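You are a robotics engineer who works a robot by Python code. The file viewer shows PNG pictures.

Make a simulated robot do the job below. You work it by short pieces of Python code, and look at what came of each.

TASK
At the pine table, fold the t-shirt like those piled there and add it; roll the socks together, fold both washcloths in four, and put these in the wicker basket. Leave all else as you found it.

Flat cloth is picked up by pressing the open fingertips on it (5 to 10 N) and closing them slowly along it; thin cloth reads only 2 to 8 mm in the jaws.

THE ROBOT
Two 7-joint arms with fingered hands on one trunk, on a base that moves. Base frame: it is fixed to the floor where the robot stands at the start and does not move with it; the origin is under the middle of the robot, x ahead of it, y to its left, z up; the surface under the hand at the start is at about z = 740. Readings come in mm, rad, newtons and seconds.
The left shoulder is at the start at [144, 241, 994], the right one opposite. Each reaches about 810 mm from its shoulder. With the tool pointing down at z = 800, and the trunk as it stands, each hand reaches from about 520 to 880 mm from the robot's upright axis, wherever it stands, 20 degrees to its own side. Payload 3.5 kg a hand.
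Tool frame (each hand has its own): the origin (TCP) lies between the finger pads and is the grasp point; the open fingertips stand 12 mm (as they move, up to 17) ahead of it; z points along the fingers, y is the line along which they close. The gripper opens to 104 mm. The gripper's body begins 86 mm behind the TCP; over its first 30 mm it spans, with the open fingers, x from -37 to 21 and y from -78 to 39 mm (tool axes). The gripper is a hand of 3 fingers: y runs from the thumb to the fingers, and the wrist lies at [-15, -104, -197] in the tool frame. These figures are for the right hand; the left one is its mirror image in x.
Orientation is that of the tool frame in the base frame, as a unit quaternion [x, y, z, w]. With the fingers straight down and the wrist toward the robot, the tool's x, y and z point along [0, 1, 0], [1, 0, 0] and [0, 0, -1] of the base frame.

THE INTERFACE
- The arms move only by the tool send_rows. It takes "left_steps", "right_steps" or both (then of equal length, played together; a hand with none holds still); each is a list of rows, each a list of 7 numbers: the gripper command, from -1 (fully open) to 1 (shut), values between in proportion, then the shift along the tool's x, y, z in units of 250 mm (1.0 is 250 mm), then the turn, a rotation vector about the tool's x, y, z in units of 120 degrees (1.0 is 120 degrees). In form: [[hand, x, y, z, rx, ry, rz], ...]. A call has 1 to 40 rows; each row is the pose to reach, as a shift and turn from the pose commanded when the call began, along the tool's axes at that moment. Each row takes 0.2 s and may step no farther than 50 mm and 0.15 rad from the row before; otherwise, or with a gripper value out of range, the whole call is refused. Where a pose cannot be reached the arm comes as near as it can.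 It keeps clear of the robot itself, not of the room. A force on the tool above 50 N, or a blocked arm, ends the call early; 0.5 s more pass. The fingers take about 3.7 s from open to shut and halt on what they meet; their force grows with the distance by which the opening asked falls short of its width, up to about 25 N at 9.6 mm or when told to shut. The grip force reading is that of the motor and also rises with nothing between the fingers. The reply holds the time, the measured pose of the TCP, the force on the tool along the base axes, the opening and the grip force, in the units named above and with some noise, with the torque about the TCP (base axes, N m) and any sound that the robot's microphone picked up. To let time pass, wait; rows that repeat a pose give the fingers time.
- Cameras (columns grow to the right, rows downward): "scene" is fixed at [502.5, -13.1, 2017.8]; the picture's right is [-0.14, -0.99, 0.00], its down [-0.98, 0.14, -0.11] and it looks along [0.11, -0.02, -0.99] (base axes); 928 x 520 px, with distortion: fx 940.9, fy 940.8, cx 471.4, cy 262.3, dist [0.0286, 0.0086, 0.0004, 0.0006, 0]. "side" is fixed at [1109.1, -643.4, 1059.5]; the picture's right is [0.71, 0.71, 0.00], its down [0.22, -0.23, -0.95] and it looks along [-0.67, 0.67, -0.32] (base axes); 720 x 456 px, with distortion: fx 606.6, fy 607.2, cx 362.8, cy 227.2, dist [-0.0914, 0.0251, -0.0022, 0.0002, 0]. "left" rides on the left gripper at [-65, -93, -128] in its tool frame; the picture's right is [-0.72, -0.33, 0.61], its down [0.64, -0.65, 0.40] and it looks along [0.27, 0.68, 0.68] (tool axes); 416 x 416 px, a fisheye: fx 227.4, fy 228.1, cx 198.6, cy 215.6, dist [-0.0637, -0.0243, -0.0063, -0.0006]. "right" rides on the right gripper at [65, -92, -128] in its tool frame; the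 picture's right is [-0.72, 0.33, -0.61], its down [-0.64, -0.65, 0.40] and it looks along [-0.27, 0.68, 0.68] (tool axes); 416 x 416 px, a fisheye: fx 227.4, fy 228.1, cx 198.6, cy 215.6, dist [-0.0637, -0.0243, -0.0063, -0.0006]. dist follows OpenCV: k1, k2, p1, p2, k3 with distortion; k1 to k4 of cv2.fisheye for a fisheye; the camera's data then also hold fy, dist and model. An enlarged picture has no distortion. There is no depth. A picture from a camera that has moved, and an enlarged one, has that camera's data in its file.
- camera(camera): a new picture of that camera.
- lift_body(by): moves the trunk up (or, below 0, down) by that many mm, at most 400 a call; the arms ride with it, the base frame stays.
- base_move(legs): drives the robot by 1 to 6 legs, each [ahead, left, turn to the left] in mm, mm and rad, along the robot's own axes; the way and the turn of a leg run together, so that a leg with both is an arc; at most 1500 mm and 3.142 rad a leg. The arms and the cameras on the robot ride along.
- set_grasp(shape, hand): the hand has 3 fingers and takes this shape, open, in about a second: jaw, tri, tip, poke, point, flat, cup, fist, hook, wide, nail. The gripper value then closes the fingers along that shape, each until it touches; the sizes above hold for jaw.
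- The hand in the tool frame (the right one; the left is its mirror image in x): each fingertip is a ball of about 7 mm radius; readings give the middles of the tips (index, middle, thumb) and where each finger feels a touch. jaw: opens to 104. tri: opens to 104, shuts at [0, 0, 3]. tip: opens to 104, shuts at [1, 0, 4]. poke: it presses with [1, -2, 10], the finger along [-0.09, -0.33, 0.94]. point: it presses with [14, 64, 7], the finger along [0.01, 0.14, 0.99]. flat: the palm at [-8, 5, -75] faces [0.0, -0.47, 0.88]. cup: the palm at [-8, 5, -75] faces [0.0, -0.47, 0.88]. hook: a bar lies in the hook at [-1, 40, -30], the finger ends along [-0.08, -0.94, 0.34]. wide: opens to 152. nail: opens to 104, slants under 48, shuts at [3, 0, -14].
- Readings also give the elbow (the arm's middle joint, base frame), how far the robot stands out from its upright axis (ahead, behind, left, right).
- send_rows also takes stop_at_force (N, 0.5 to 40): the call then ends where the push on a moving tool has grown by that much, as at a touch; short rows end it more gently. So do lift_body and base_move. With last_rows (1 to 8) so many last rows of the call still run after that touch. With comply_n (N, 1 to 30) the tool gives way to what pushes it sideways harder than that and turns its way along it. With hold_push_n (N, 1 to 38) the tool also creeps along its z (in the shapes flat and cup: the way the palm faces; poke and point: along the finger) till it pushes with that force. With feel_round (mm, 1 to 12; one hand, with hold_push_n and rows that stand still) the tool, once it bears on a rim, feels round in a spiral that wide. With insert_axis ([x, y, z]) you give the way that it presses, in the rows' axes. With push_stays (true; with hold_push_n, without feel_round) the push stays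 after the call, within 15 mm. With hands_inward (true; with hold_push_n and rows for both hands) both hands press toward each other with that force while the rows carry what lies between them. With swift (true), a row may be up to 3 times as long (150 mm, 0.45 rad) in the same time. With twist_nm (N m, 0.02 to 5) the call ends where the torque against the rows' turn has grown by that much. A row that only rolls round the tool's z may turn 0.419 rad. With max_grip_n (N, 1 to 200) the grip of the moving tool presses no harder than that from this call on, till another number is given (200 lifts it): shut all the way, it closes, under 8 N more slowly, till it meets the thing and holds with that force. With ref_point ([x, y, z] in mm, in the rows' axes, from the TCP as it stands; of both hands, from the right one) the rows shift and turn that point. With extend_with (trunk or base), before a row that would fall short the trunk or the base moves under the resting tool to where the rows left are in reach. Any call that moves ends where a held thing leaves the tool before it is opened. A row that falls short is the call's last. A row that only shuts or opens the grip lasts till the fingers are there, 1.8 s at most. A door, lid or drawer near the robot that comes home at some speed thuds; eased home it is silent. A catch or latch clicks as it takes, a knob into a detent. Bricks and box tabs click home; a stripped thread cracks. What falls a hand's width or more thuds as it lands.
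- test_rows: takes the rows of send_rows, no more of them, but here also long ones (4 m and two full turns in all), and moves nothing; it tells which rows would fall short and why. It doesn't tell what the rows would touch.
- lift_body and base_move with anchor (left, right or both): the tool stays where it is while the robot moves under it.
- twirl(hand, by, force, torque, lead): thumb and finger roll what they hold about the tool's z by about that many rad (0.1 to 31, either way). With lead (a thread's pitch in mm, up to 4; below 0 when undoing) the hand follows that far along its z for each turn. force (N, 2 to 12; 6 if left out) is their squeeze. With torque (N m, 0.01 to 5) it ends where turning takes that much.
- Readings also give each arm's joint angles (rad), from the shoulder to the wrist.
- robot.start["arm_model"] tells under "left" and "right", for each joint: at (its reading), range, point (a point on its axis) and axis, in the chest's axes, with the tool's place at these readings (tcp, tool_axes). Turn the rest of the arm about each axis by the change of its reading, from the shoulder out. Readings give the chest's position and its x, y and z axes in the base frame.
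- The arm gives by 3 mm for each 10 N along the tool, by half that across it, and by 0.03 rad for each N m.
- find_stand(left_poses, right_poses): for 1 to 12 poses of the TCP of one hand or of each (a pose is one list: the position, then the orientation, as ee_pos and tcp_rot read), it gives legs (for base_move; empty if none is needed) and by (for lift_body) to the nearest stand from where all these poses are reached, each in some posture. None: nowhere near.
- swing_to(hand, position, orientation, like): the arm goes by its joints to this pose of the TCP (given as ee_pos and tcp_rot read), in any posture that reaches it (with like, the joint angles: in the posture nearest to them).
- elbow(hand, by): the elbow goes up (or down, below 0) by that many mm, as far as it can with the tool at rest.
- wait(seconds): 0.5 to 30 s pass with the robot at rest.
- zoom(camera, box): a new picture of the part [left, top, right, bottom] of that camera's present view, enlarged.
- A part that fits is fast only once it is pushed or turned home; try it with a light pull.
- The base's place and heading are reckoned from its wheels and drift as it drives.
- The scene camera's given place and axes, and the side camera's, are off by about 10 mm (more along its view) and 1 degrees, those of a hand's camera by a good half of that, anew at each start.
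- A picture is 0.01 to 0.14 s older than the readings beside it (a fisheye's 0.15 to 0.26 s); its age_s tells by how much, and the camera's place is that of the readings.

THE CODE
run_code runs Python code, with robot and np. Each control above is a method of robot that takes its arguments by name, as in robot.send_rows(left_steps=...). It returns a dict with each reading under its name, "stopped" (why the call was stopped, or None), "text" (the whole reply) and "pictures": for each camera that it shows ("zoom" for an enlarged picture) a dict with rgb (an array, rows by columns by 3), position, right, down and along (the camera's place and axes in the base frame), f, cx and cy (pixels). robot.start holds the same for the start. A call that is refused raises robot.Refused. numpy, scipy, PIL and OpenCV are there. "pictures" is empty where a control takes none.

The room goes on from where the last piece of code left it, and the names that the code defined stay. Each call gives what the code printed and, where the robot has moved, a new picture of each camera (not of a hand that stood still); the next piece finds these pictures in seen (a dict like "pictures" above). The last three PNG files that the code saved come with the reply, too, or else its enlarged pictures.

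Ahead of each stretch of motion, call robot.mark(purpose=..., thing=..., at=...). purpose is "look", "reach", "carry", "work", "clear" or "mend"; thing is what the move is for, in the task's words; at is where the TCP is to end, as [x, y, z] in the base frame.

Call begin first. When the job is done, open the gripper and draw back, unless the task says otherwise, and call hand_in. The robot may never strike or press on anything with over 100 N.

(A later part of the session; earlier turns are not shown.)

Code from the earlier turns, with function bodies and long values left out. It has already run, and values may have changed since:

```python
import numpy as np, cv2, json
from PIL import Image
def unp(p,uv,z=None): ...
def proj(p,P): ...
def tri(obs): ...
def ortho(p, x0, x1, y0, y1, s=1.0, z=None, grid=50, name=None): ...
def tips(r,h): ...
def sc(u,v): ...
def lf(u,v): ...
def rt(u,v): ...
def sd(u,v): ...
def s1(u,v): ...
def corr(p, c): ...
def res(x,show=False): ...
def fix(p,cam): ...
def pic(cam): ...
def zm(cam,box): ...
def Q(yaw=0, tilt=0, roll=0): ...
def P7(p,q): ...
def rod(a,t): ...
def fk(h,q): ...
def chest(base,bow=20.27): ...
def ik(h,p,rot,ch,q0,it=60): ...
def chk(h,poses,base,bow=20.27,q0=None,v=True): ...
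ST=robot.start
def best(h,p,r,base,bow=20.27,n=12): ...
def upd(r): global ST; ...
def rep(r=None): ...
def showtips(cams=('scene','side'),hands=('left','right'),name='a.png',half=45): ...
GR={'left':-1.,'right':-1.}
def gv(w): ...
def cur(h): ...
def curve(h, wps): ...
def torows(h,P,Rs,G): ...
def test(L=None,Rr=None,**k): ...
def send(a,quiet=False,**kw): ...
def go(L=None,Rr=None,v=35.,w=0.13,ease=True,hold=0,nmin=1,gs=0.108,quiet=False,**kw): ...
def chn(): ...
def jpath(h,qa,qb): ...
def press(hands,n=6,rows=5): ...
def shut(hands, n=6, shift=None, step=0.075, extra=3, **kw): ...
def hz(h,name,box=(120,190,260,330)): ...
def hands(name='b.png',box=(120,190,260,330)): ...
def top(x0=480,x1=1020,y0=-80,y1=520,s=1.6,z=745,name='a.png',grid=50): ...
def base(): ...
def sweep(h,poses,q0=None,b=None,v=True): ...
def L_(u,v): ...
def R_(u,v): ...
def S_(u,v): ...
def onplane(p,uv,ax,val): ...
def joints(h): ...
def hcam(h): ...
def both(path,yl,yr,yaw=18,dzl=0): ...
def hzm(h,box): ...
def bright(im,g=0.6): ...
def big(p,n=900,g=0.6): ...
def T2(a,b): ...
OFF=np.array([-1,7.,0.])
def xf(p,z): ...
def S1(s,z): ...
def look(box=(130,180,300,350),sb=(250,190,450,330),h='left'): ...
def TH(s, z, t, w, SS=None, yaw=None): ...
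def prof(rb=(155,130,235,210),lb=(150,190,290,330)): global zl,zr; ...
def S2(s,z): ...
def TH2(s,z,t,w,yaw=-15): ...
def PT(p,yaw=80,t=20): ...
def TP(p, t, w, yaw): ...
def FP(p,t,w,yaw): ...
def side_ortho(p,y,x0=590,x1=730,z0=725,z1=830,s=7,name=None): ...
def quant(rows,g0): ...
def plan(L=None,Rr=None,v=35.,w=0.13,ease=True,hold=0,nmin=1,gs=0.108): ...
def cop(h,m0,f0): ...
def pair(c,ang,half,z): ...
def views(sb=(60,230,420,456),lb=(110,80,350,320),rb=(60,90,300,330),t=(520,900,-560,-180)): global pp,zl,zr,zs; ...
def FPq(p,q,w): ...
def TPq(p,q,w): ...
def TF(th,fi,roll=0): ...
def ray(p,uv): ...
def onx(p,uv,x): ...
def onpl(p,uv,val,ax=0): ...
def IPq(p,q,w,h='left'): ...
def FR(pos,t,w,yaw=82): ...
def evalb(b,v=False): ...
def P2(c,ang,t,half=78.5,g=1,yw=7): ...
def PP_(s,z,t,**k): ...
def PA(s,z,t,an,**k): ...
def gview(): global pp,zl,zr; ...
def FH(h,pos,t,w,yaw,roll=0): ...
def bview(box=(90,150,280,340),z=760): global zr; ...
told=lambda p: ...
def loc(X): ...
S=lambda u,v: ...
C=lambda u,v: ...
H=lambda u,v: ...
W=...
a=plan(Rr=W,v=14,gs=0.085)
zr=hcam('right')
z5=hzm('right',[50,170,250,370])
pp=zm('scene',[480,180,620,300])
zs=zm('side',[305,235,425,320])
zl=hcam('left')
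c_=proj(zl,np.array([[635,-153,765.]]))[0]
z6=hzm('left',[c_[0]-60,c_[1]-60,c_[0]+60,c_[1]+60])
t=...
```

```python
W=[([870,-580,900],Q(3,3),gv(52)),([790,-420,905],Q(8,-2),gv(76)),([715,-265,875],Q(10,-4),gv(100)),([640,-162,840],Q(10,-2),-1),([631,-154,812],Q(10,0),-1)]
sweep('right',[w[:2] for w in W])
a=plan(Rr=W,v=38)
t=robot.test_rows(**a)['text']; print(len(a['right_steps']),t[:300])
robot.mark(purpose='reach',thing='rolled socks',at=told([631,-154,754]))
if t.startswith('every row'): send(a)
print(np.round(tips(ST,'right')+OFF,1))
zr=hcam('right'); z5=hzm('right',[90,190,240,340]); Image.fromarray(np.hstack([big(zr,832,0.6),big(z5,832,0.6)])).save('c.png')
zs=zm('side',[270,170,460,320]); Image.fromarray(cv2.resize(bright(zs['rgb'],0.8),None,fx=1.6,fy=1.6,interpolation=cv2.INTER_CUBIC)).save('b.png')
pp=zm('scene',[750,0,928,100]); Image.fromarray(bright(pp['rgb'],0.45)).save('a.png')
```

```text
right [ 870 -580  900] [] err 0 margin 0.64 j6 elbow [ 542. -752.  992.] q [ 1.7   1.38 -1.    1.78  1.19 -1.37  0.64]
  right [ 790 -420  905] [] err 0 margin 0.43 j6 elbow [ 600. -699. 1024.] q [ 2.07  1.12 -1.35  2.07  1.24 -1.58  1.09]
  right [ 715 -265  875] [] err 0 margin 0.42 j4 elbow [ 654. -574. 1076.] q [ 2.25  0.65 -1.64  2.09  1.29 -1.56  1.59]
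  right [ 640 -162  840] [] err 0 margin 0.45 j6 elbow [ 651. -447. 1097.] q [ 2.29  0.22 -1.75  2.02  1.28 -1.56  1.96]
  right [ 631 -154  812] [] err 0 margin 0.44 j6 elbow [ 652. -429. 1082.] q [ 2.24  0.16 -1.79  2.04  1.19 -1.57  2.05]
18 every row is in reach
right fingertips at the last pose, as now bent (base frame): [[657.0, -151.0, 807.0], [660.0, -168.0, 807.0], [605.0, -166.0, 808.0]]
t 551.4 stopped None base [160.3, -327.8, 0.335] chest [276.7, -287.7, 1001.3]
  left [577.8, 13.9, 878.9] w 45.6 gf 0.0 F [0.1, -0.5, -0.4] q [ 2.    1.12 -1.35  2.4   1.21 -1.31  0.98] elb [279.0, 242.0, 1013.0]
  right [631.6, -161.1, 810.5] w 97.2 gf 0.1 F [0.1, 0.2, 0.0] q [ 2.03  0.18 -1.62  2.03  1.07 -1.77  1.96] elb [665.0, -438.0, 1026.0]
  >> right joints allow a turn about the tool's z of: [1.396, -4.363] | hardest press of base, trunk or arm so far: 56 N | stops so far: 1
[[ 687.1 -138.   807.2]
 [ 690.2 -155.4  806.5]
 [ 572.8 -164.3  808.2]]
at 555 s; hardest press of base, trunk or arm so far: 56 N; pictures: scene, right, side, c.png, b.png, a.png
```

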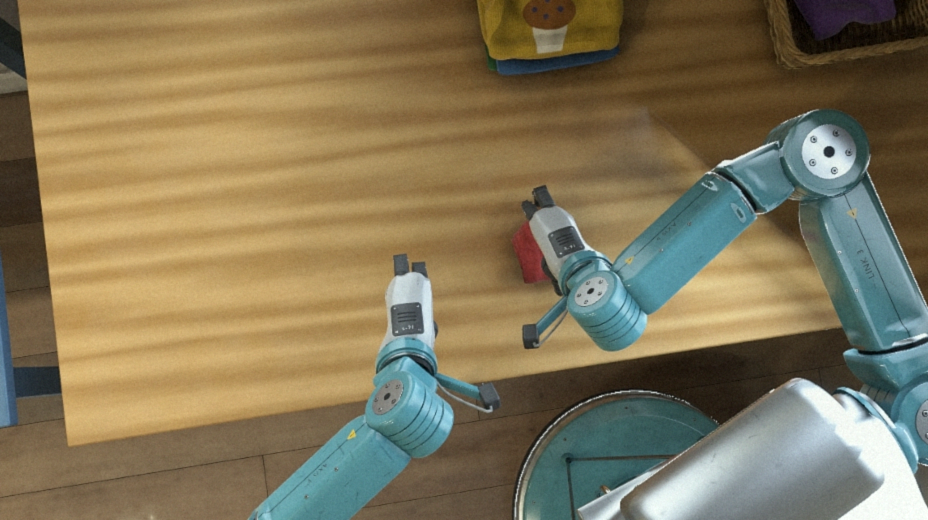

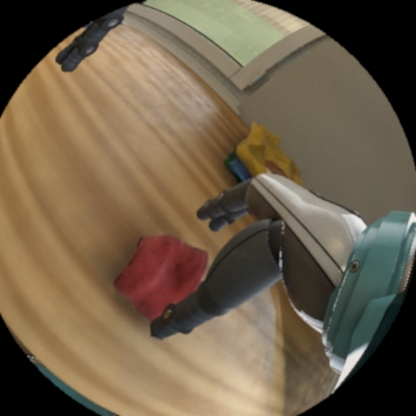

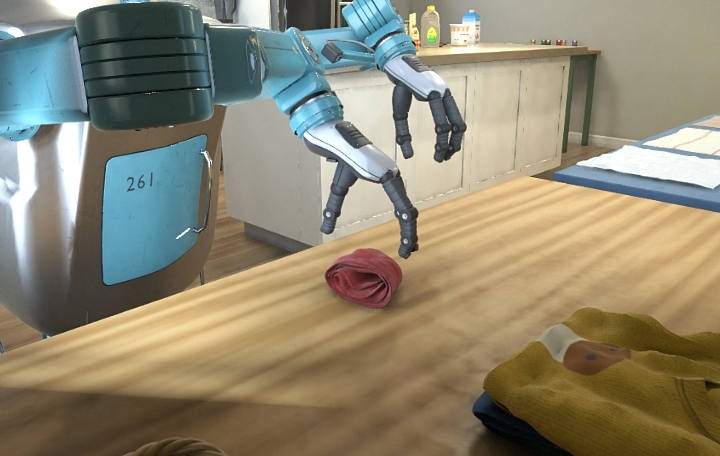

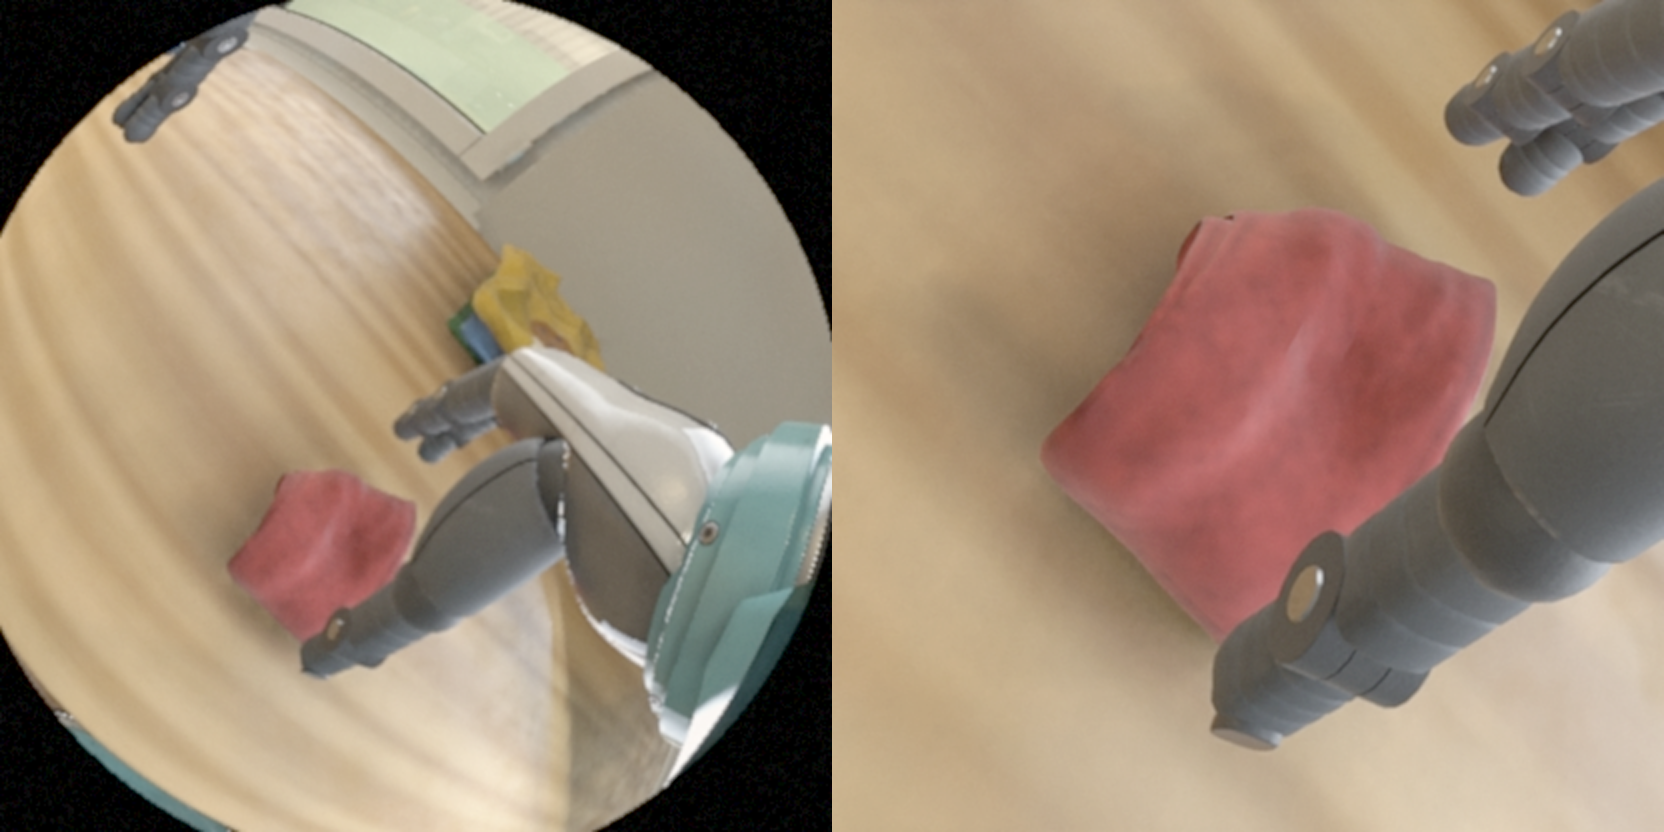

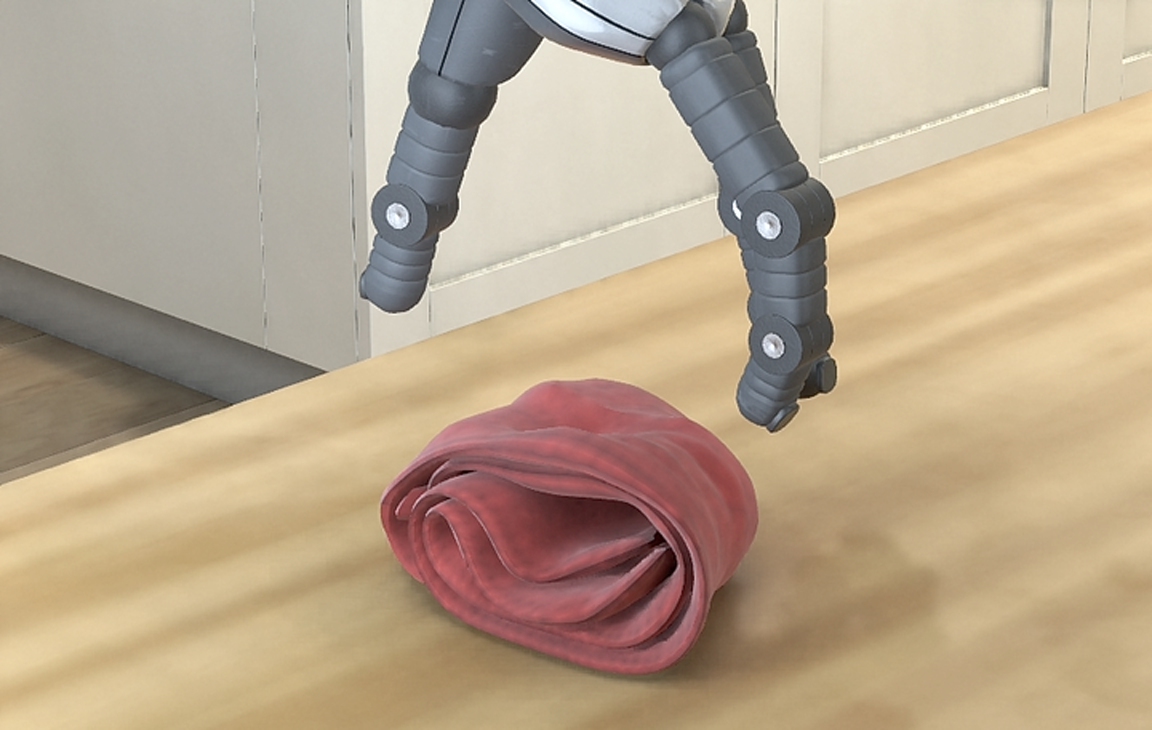

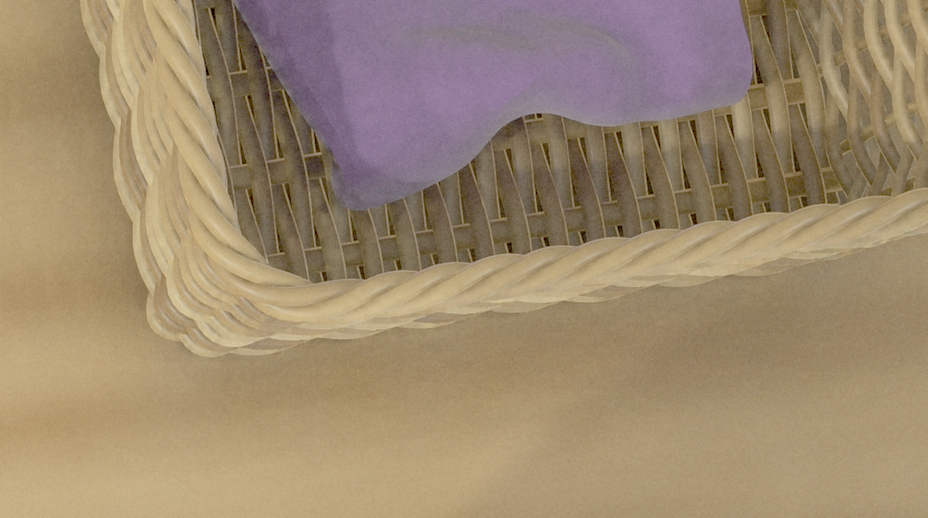

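```python
W=[([631,-151,775],Q(8,0),-1),([631,-151,755.5],Q(8,0),-1)]
a=plan(Rr=W,v=18); send(a)
print(np.round(tips(ST,'right')+OFF,1))
a=plan(Rr=[([633,-151,755],Q(8,1),gv(80)),([635,-151,757],Q(8,3),gv(52))],gs=0.09)
send(a,max_grip_n=10); print(np.round(tips(ST,'right')+OFF,1))
zr=hcam('right'); z5=hzm('right',[110,170,260,320]); zl=hzm('left',[290,120,400,230]); Image.fromarray(np.hstack([big(zl,832,0.6),big(z5,832,0.6)])).save('c.png')
zs=zm('side',[280,205,450,320]); Image.fromarray(cv2.resize(bright(zs['rgb'],0.8),None,fx=1.6,fy=1.6,interpolation=cv2.INTER_CUBIC)).save('b.png')
```

```text
t 558.1 stopped None base [160.3, -327.8, 0.335] chest [277.0, -287.7, 1000.7]
  left [577.8, 13.9, 878.9] w 45.6 gf 0.0 F [0.1, -0.7, -0.5] q [ 2.    1.12 -1.35  2.4   1.21 -1.31  0.98] elb [279.0, 242.0, 1013.0]
  right [632.5, -158.4, 756.2] w 97.0 gf 0.1 F [0.0, 0.0, -0.2] q [ 1.94  0.16 -1.73  2.01  0.95 -1.72  2.04] elb [665.0, -431.0, 995.0]
  >> right joints allow a turn about the tool's z of: [1.222, -4.538] | hardest press of base, trunk or arm so far: 56 N | stops so far: 1
[[ 688.4 -136.9  752.9]
 [ 691.  -154.3  752.2]
 [ 573.4 -160.   753.9]]
t 561.4 stopped None base [160.3, -327.8, 0.335] chest [277.0, -287.7, 1000.7]
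  left [577.8, 13.9, 878.8] w 45.6 gf 0.1 F [0.1, -0.8, -0.5] q [ 2.    1.12 -1.35  2.4   1.21 -1.31  0.98] elb [279.0, 242.0, 1012.0]
  right [635.9, -157.7, 757.3] w 50.0 gf 0.1 F [-0.2, 0.2, -0.4] q [ 1.95  0.15 -1.75  2.02  0.91 -1.74  2.06] elb [664.0, -426.0, 997.0]
  >> right joints allow a turn about the tool's z of: [1.222, -4.538] | hardest press of base, trunk or arm so far: 56 N | stops so far: 1
[[ 666.2 -140.7  754.5]
 [ 669.1 -156.4  754.8]
 [ 602.3 -155.1  753.4]]
at 561 s; hardest press of base, trunk or arm so far: 56 N; pictures: scene, right, side, c.png, b.png
```

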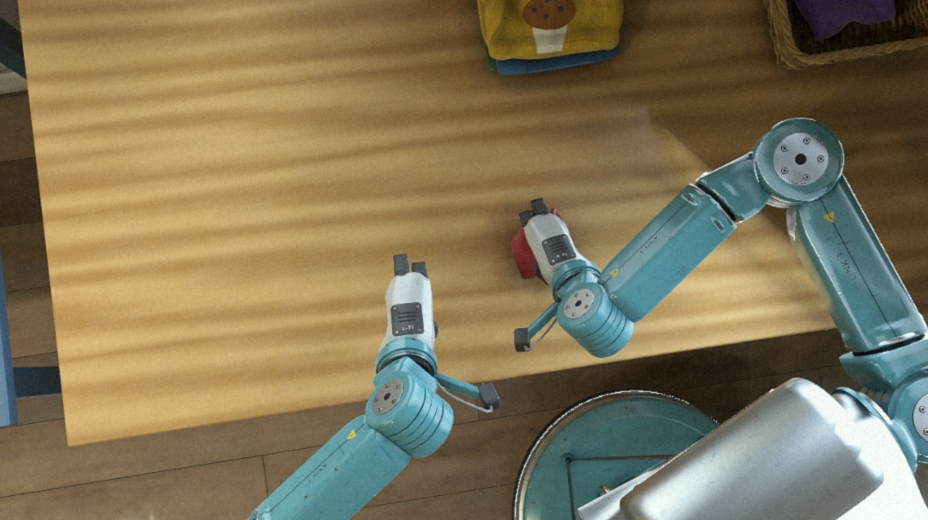

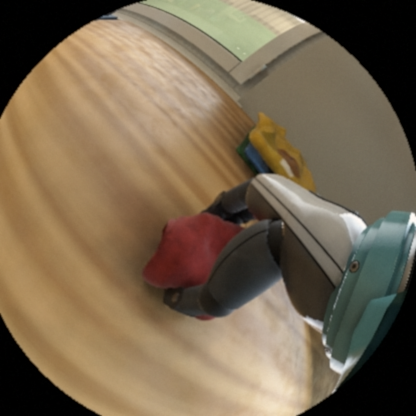

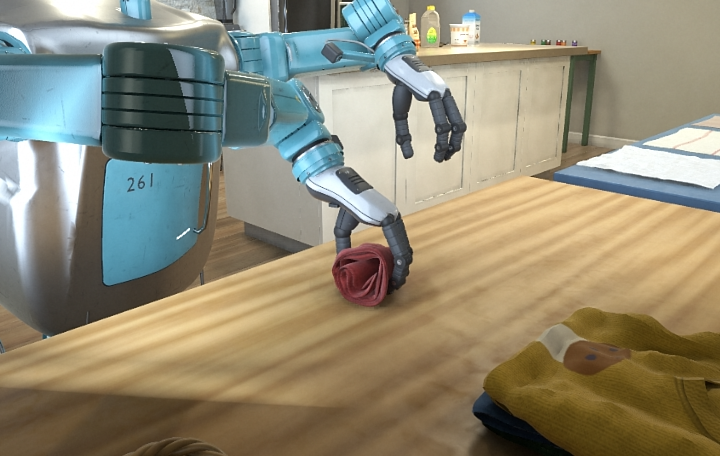

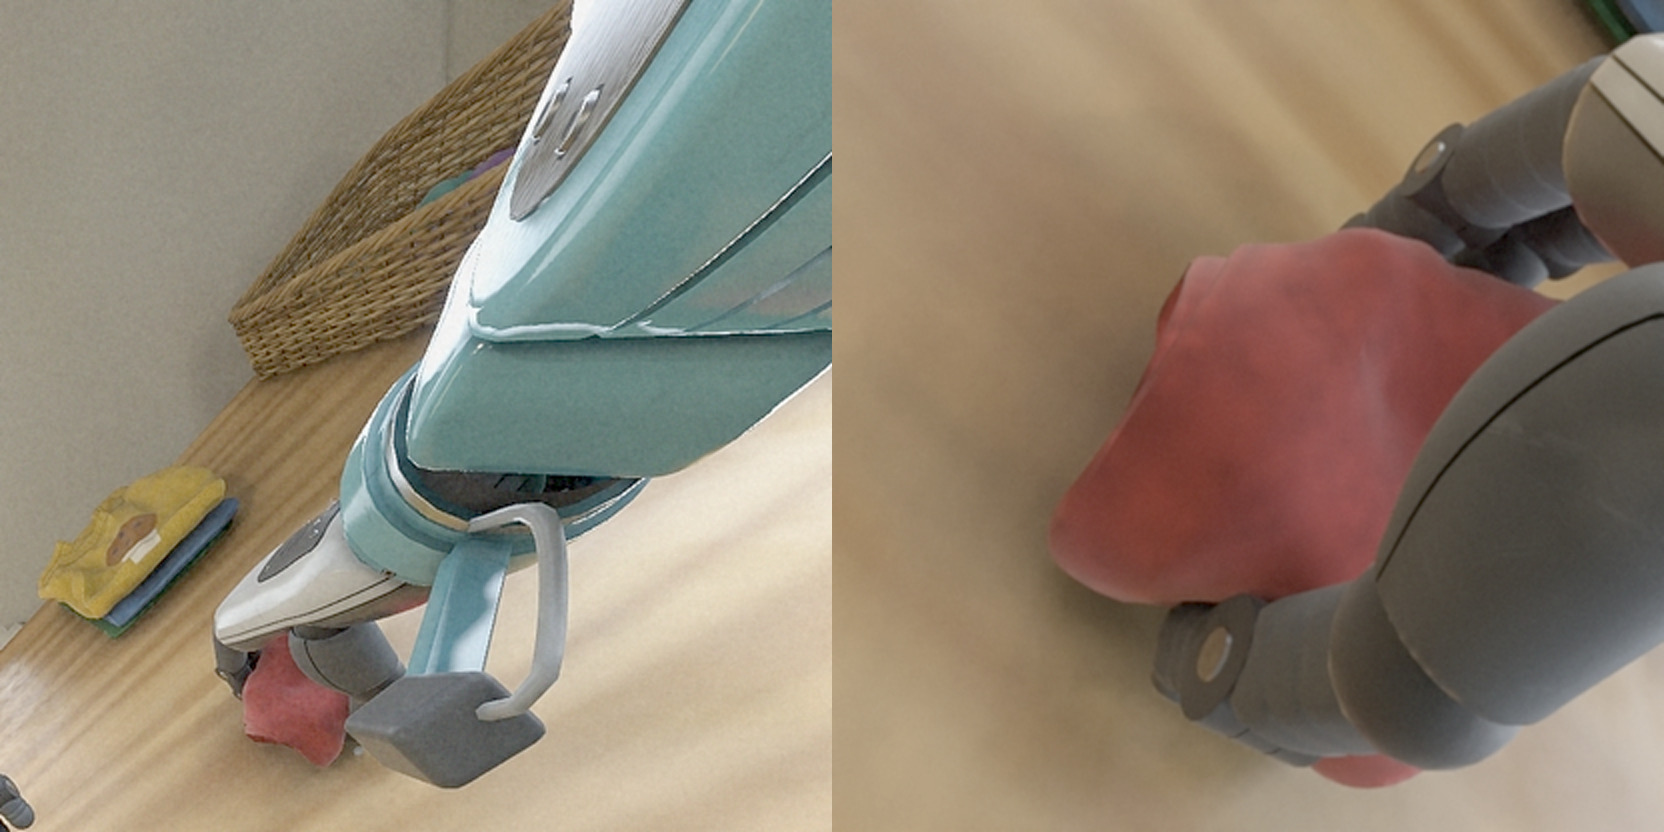

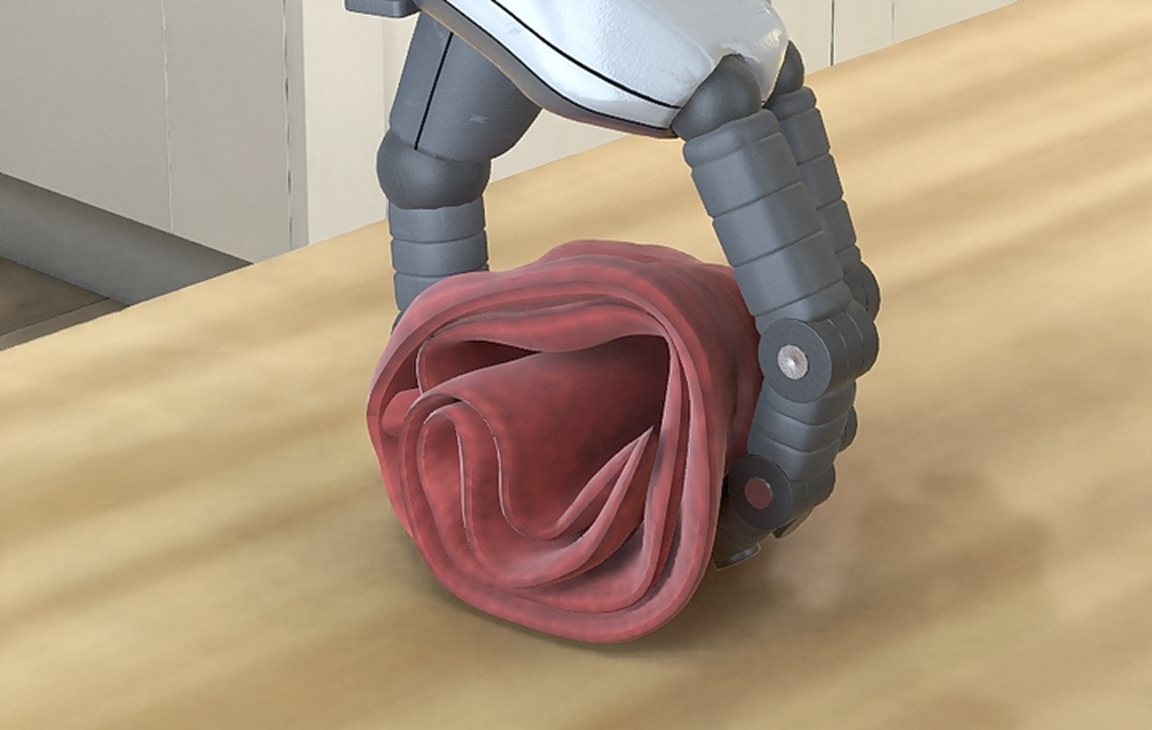

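```python
a=plan(Rr=[([636,-151,759],Q(8,4),gv(38)),([637,-151,763],Q(8,5),gv(28))],gs=0.085)
send(a,max_grip_n=10)
robot.mark(purpose='carry',thing='rolled socks',at=told([950,-622,792]))
go(Rr=[([638,-152,785],Q(8,5),gv(28)),([650,-170,825],Q(8,5),gv(28))],v=16)
print(np.round(tips(ST,'right')+OFF,1))
zr=hcam('right'); z5=hzm('right',[110,170,260,320]); zl=hzm('left',[270,90,380,200]); Image.fromarray(np.hstack([big(zl,832,0.6),big(z5,832,0.6)])).save('c.png')
zs=zm('side',[280,150,450,290]); Image.fromarray(cv2.resize(bright(zs['rgb'],0.7),None,fx=1.6,fy=1.6,interpolation=cv2.INTER_CUBIC)).save('b.png')
```

```text
t 563.3 stopped None base [160.3, -327.8, 0.335] chest [277.0, -287.7, 1000.7]
  left [577.8, 13.9, 878.8] w 45.6 gf 0.0 F [0.1, -0.8, -0.4] q [ 2.    1.12 -1.35  2.4   1.21 -1.31  0.98] elb [279.0, 242.0, 1012.0]
  right [637.5, -158.1, 762.6] w 25.6 gf 1.6 F [-0.1, 0.4, -1.1] q [ 1.96  0.14 -1.75  2.04  0.89 -1.77  2.08] elb [663.0, -425.0, 999.0]
  >> right joints allow a turn about the tool's z of: [1.047, -1.571] | hardest press of base, trunk or arm so far: 56 N | stops so far: 1
t 565.1 stopped None base [160.3, -327.8, 0.335] chest [276.8, -287.7, 1001.4]
  left [577.9, 14.0, 878.6] w 45.6 gf 0.1 F [0.2, -1.2, 0.1] q [ 2.    1.12 -1.35  2.4   1.21 -1.31  0.98] elb [279.0, 242.0, 1013.0]
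  right [650.6, -177.2, 825.0] w 21.0 gf 1.1 F [0.0, 0.2, -0.9] q [ 2.13  0.23 -1.69  2.1   1.05 -1.75  2.02] elb [664.0, -453.0, 1052.0]
  >> right joints allow a turn about the tool's z of: [1.222, -4.538] | hardest press of base, trunk or arm so far: 56 N | stops so far: 1
[[ 667.1 -161.8  823.1]
 [ 669.8 -178.7  822.5]
 [ 632.  -172.7  820.3]]
at 565 s; hardest press of base, trunk or arm so far: 56 N; pictures: scene, right, side, c.png, b.png
```

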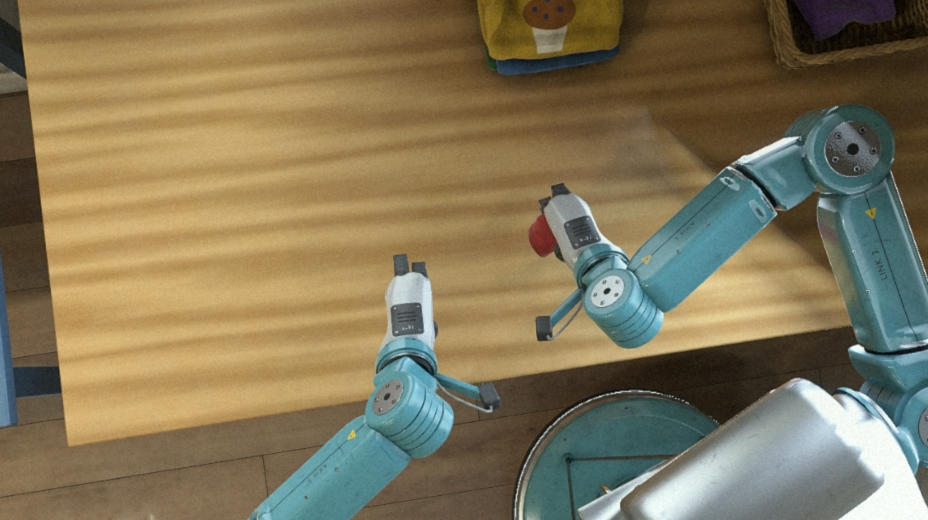

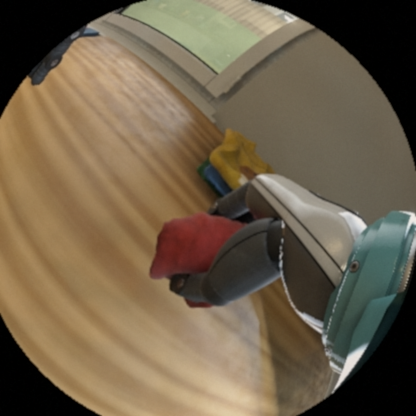

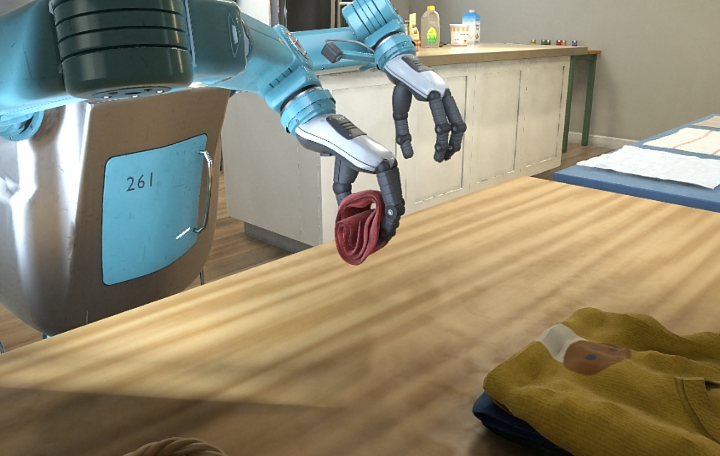

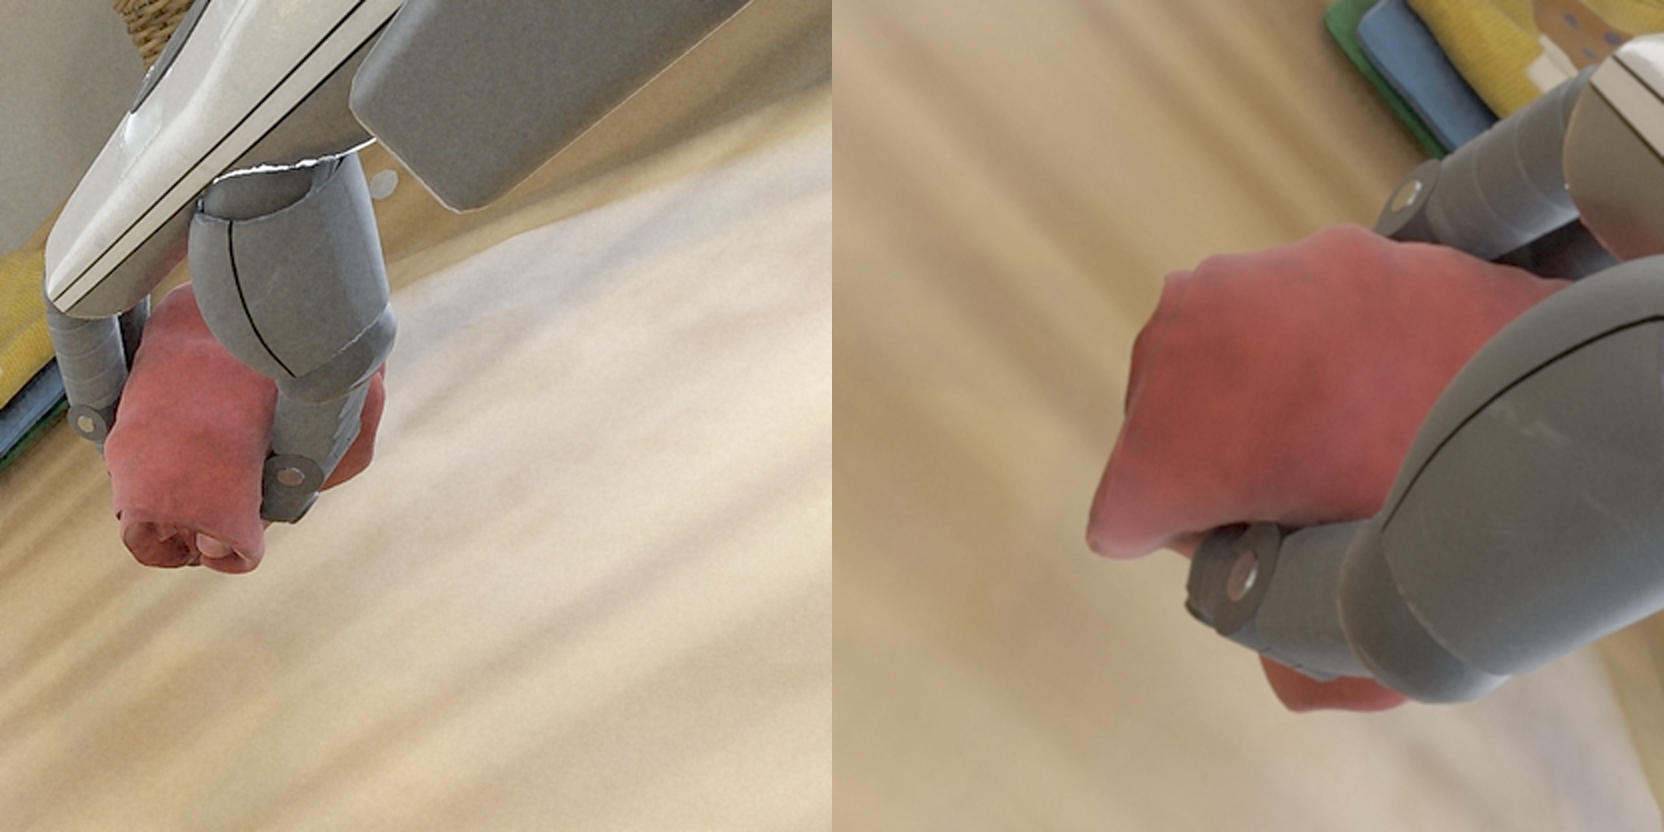

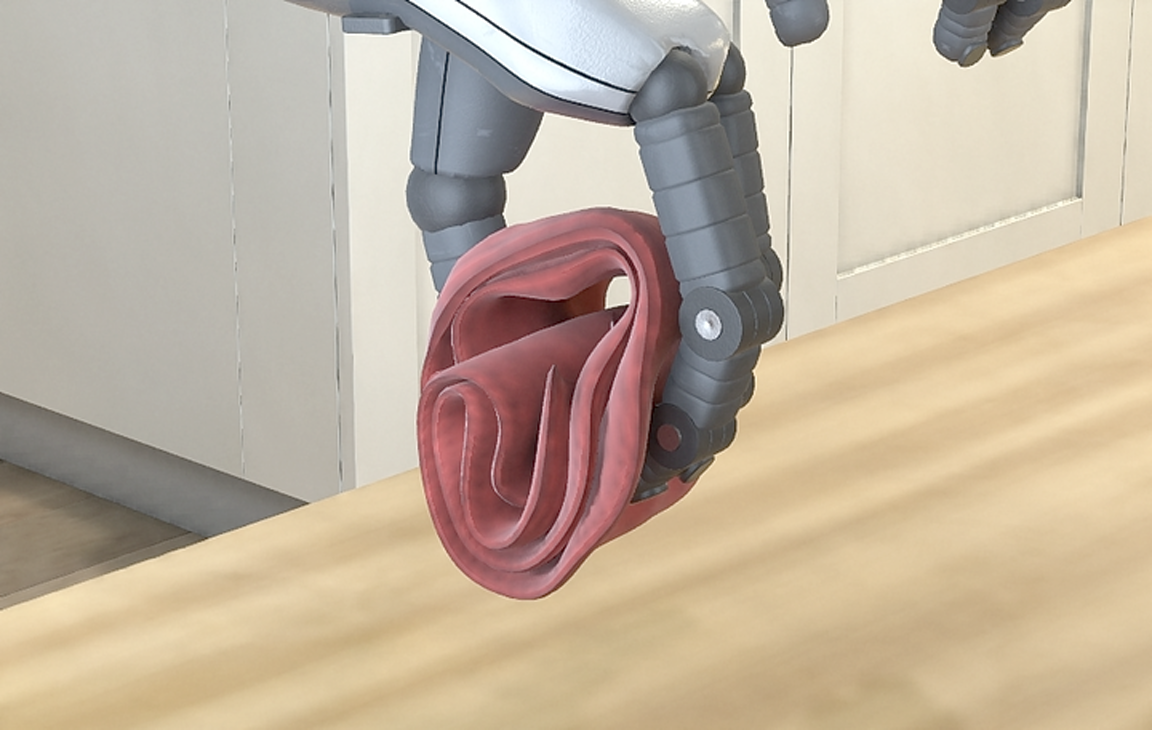

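```python
ps=pic('side'); p,q=cur('right')
def tool_pt(uv,xt=-15):
    d=ray(ps,uv)[0]; o=np.array(ps['position'],float); n=q.apply([1,0,0]); t=(xt-(o-p)@n)/(d@n); return q.inv().apply(o+t*d-p),t
z7=zm('side',[215,30,415,190]); Image.fromarray(cv2.resize(bright(z7['rgb'],0.7),None,fx=1.6,fy=1.6,interpolation=cv2.INTER_CUBIC)).save('b.png')
im=np.array(Image.open('b.png'))
for y in range(-160,41,20):
    for z in range(-240,1,20):
        u=proj(z7,(p+q.apply([-12,y,z]))[None])[0]*1.6
        cv2.circle(im,(int(u[0]),int(u[1])),2,(255,0,0),-1)
        if y%40==0 and z%40==0: cv2.putText(im,'%d,%d'%(y,z),(int(u[0])+3,int(u[1])-3),0,.4,(200,0,0),1)
Image.fromarray(im).save('b.png')
Y=-622
S=[TF([968,Y,783],[1000,Y,800]),TF([948,Y,781],[1000,Y,807]),TF([914,Y,785],[986,Y,820]),TF([886,Y,794],[962,Y,827])]
for s in S: print(np.round(s[0]),round((1-s[2])*52),np.round(np.degrees(np.arcsin(s[1].apply([0,1,0])[2]))))
W=[([735,-310,880],Q(7,4)),([850,-500,905],Q(4,13)),([945,-605,890],Q(1,22)),([978,-622,845],Q(0,27))]+[s[:2] for s in S]
sweep('right',[(np.array(a),b) for a,b in W])
```

```text
[ 982. -622.  794.] 21 29.0
[ 972. -622.  797.] 43 27.0
[ 949. -622.  805.] 65 26.0
[ 923. -622.  814.] 68 24.0
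  right [ 735 -310  880] [] err 0 margin 0.28 j4 elbow [ 642. -618. 1065.] q [ 2.24  0.81 -1.64  2.24  1.13 -1.6   1.62]
  right [ 850 -500  905] [] err 0 margin 0.43 j4 elbow [ 549. -747. 1004.] q [ 1.96  1.36 -1.33  2.08  0.99 -1.31  1.  ]
  right [ 945 -605  890] [] err 0 margin 0.80 j4 elbow [ 533. -758.  991.] q [ 1.72  1.43 -1.22  1.72  0.9  -0.9   0.79]
  right [ 978 -622  845] [] err 0 margin 0.91 j4 elbow [ 540. -753.  974.] q [ 1.53  1.39 -1.18  1.6   0.7  -0.69  0.92]
  right [ 982. -622.  794.] [] err 0 margin 0.95 j4 elbow [ 542. -750.  956.] q [ 1.35  1.36 -1.14  1.57  0.46 -0.58  1.14]
  right [ 972. -622.  797.] [] err 0 margin 0.91 j4 elbow [ 537. -753.  958.] q [ 1.31  1.38 -1.09  1.6   0.53 -0.61  1.08]
  right [ 949. -622.  805.] [] err 0 margin 0.79 j4 elbow [ 520. -765.  969.] q [ 1.26  1.45 -1.04  1.72  0.54 -0.65  1.11]
  right [ 923. -622.  814.] [] err 0 margin 0.69 j4 elbow [ 505. -774.  983.] q [ 1.24  1.53 -1.    1.82  0.62 -0.71  1.09]
at 565 s; hardest press of base, trunk or arm so far: 56 N; pictures: b.png
```

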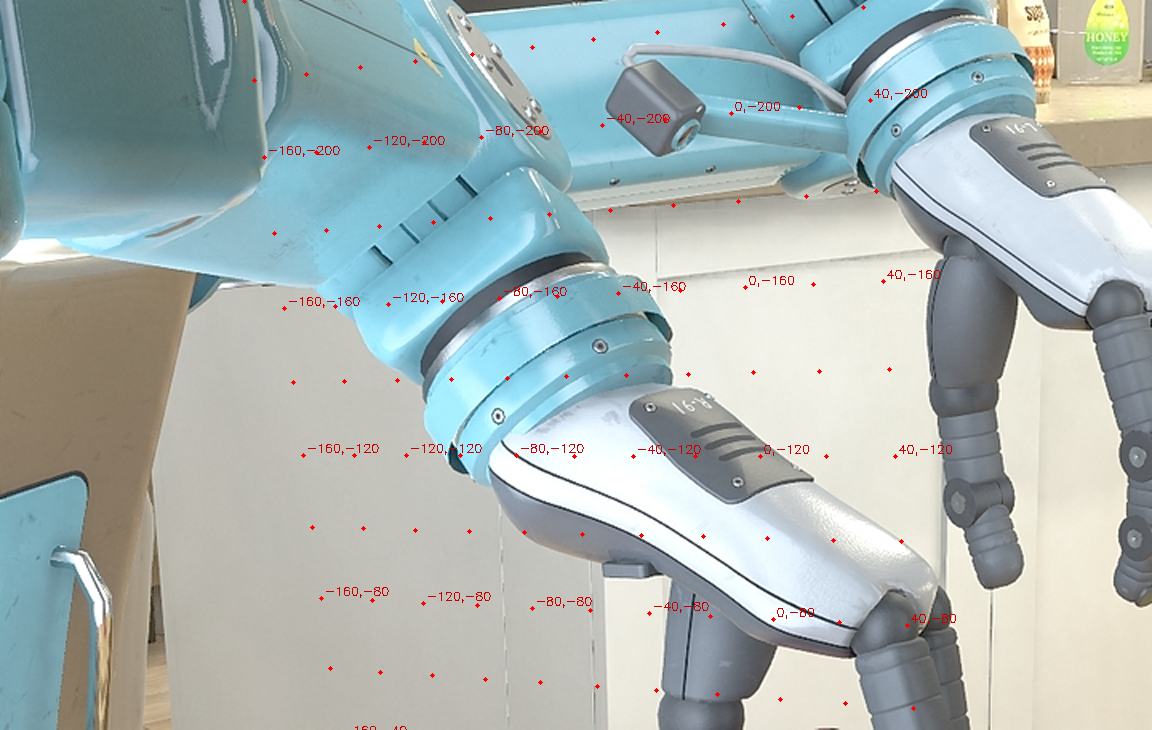

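```python
g=GR['right']
W=[([735,-310,880],Q(7,4),g),([850,-500,905],Q(4,13),g),([945,-605,890],Q(1,22),g),([980,-622,845],Q(0,28),g),([984,-622,812],Q(0,29),g)]
a=plan(Rr=W,v=32,w=0.1)
t=robot.test_rows(**a)['text']; print(len(a['right_steps']),t[:60])
if t.startswith('every row'): send(a)
if ST['right_elbow'][2]>880 and ST['stopped'] is None:
    go(Rr=[([982,-622,795],Q(0,29),g)],v=8)
print(np.round(tips(ST,'right')+OFF,1))
zr=hcam('right'); z5=hzm('right',[100,190,250,340]); Image.fromarray(np.hstack([big(zr,832,0.45),big(z5,832,0.45)])).save('c.png')
```

```text
22 every row is in reach
right fingertips at the last pose, as 
t 570.0 stopped None base [160.3, -327.8, 0.335] chest [276.7, -287.7, 1001.5]
  left [577.8, 13.9, 878.9] w 45.6 gf 0.1 F [0.0, -0.7, 0.1] q [ 2.    1.12 -1.35  2.4   1.21 -1.31  0.98] elb [279.0, 242.0, 1013.0]
  right [983.8, -629.8, 812.7] w 21.0 gf 0.8 F [0.5, -0.3, -0.1] q [ 1.92  1.38 -1.77  1.58  0.49 -0.55  1.24] elb [547.0, -757.0, 989.0]
  >> right joints allow a turn about the tool's z of: [2.443, -0.175] | hardest press of base, trunk or arm so far: 56 N | stops so far: 1
t 571.5 stopped None base [160.3, -327.8, 0.335] chest [276.7, -287.7, 1001.5]
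  left [577.8, 13.9, 878.8] w 45.6 gf 0.0 F [0.2, -0.9, 0.3] q [ 2.    1.12 -1.35  2.4   1.21 -1.31  0.98] elb [279.0, 242.0, 1013.0]
  right [983.3, -629.1, 794.8] w 21.0 gf 0.4 F [0.5, -0.5, 0.1] q [ 1.87  1.37 -1.76  1.57  0.41 -0.52  1.33] elb [548.0, -756.0, 984.0]
  >> right joints allow a turn about the tool's z of: [2.443, -0.175] | hardest press of base, trunk or arm so far: 56 N | stops so far: 1
[[1000.1 -616.3  800.5]
 [1000.5 -633.4  800.1]
 [ 967.9 -622.1  783.4]]
at 572 s; hardest press of base, trunk or arm so far: 56 N; pictures: scene, right, side, c.png
```

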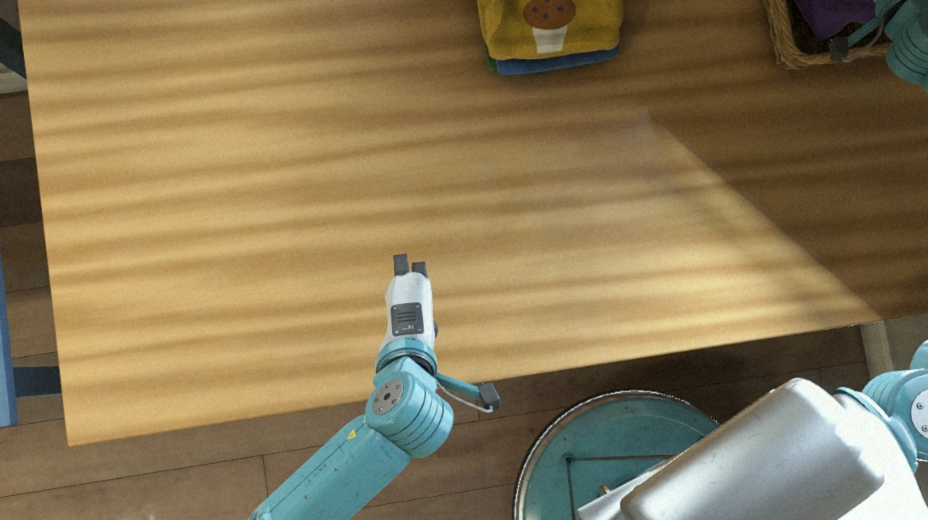

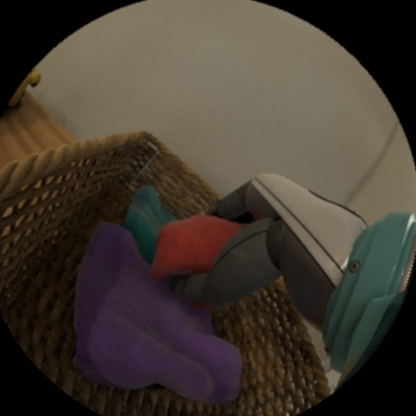

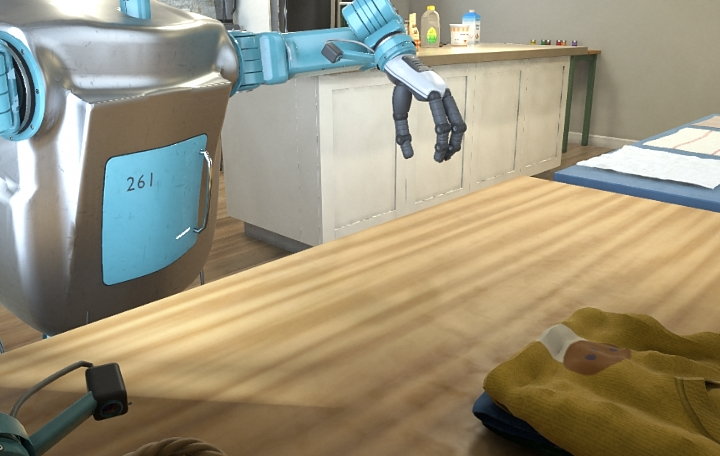

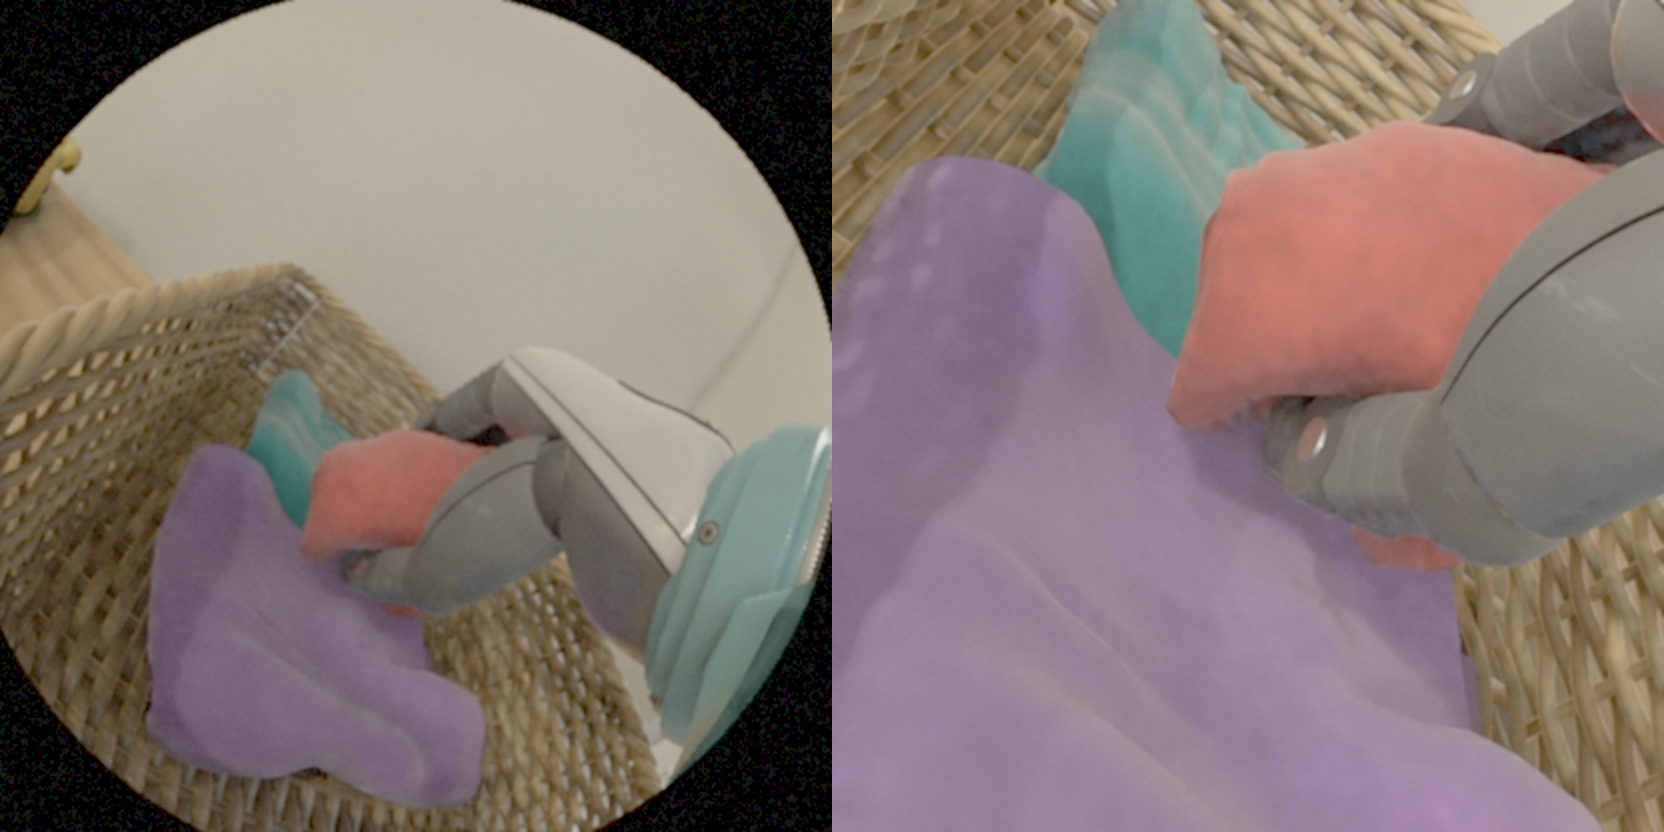

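```python
c0=np.array([890,-620,869.])+Q(0,6).apply([65,-92,-128])
def meet(uv,old):
    # old: polyline of the same line in the earlier top view at z=768
    old=np.array(old,float); best=None
    for z in np.arange(750,800,.5):
        X=onpl(z5,[[ (uv[0]-832)/2,uv[1]/2]],z,2)[0]; Xo=c0+(X-c0)*(768-c0[2])/(z-c0[2])
        e=abs(Xo[0]-np.interp(-Xo[1],-old[:,1],old[:,0]))
        if best is None or e<best[0]: best=(round(e,1),np.round(X))
    return best
edge=[(987,-548),(996,-570),(990,-588),(987,-604),(992,-635),(999,-660)]
ridge=[(914,-585),(912,-605),(908,-630),(903,-648)]
spine=[(864,-578),(868,-600),(882,-622),(877,-655),(878,-680)]
for uv in [(960,157),(1120,290),(1175,355)]: print('far edge',meet(uv,edge))
for uv in [(1030,680),(1120,745),(1220,810)]: print('ridge',meet(uv,ridge))
print('cuff corner ray',[np.round(onpl(z5,[[(1185-832)/2,425/2]],z,2)[0]) for z in (770,780,790,800)])
```

```text
far edge (np.float64(0.1), array([ 976., -552.,  782.]))
far edge (np.float64(0.1), array([ 986., -587.,  773.]))
far edge (np.float64(0.1), array([ 988., -603.,  768.]))
ridge (np.float64(0.0), array([ 904., -591.,  784.]))
ridge (np.float64(0.1), array([ 902., -602.,  784.]))
ridge (np.float64(0.0), array([ 898., -612.,  789.]))
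cuff corner ray [array([ 969., -607.,  770.]), array([ 956., -602.,  780.]), array([ 942., -597.,  790.]), array([ 929., -592.,  800.])]
at 572 s; hardest press of base, trunk or arm so far: 56 N; pictures: none, as the robot has not moved
```

```python
Y=-622
S=[TF([960,Y,780],[1000,Y,800]),TF([946,Y,781],[998,Y,805]),TF([916,Y,785],[985,Y,817])]
for s in S: print(np.round(s[0]),round((1-s[2])*52),np.round(np.degrees(np.arcsin(s[1].apply([0,1,0])[2]))))
a=plan(Rr=S,v=8,gs=0.075)
t=robot.test_rows(**a)['text']; print(len(a['right_steps']),t[:60])
if t.startswith('every row'): send(a)
print(np.round(tips(ST,'right')+OFF,1))
zr=hcam('right'); z5=hzm('right',[100,170,260,330]); Image.fromarray(np.hstack([big(zr,832,0.45),big(z5,832,0.45)])).save('c.png')
```

```text
[ 978. -622.  793.] 30 27.0
[ 971. -622.  796.] 42 25.0
[ 949. -622.  804.] 61 25.0
11 every row is in reach
right fingertips at the last pose, as 
t 574.0 stopped None base [160.3, -327.8, 0.335] chest [276.7, -287.8, 1001.5]
  left [577.8, 13.9, 878.8] w 45.6 gf 0.2 F [0.0, -0.9, 0.2] q [ 2.    1.12 -1.35  2.4   1.21 -1.31  0.98] elb [279.0, 242.0, 1013.0]
  right [950.3, -628.5, 804.6] w 59.8 gf 0.0 F [1.0, -0.2, -0.4] q [ 1.92  1.46 -1.75  1.71  0.55 -0.62  1.2 ] elb [526.0, -770.0, 989.0]
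  >> right joints allow a turn about the tool's z of: [2.793, -0.175] | hardest press of base, trunk or arm so far: 56 N | stops so far: 1
[[ 984.1 -615.7  817.7]
 [ 984.8 -632.9  817.3]
 [ 916.  -620.4  785.9]]
at 574 s; hardest press of base, trunk or arm so far: 56 N; pictures: scene, right, side, c.png
```

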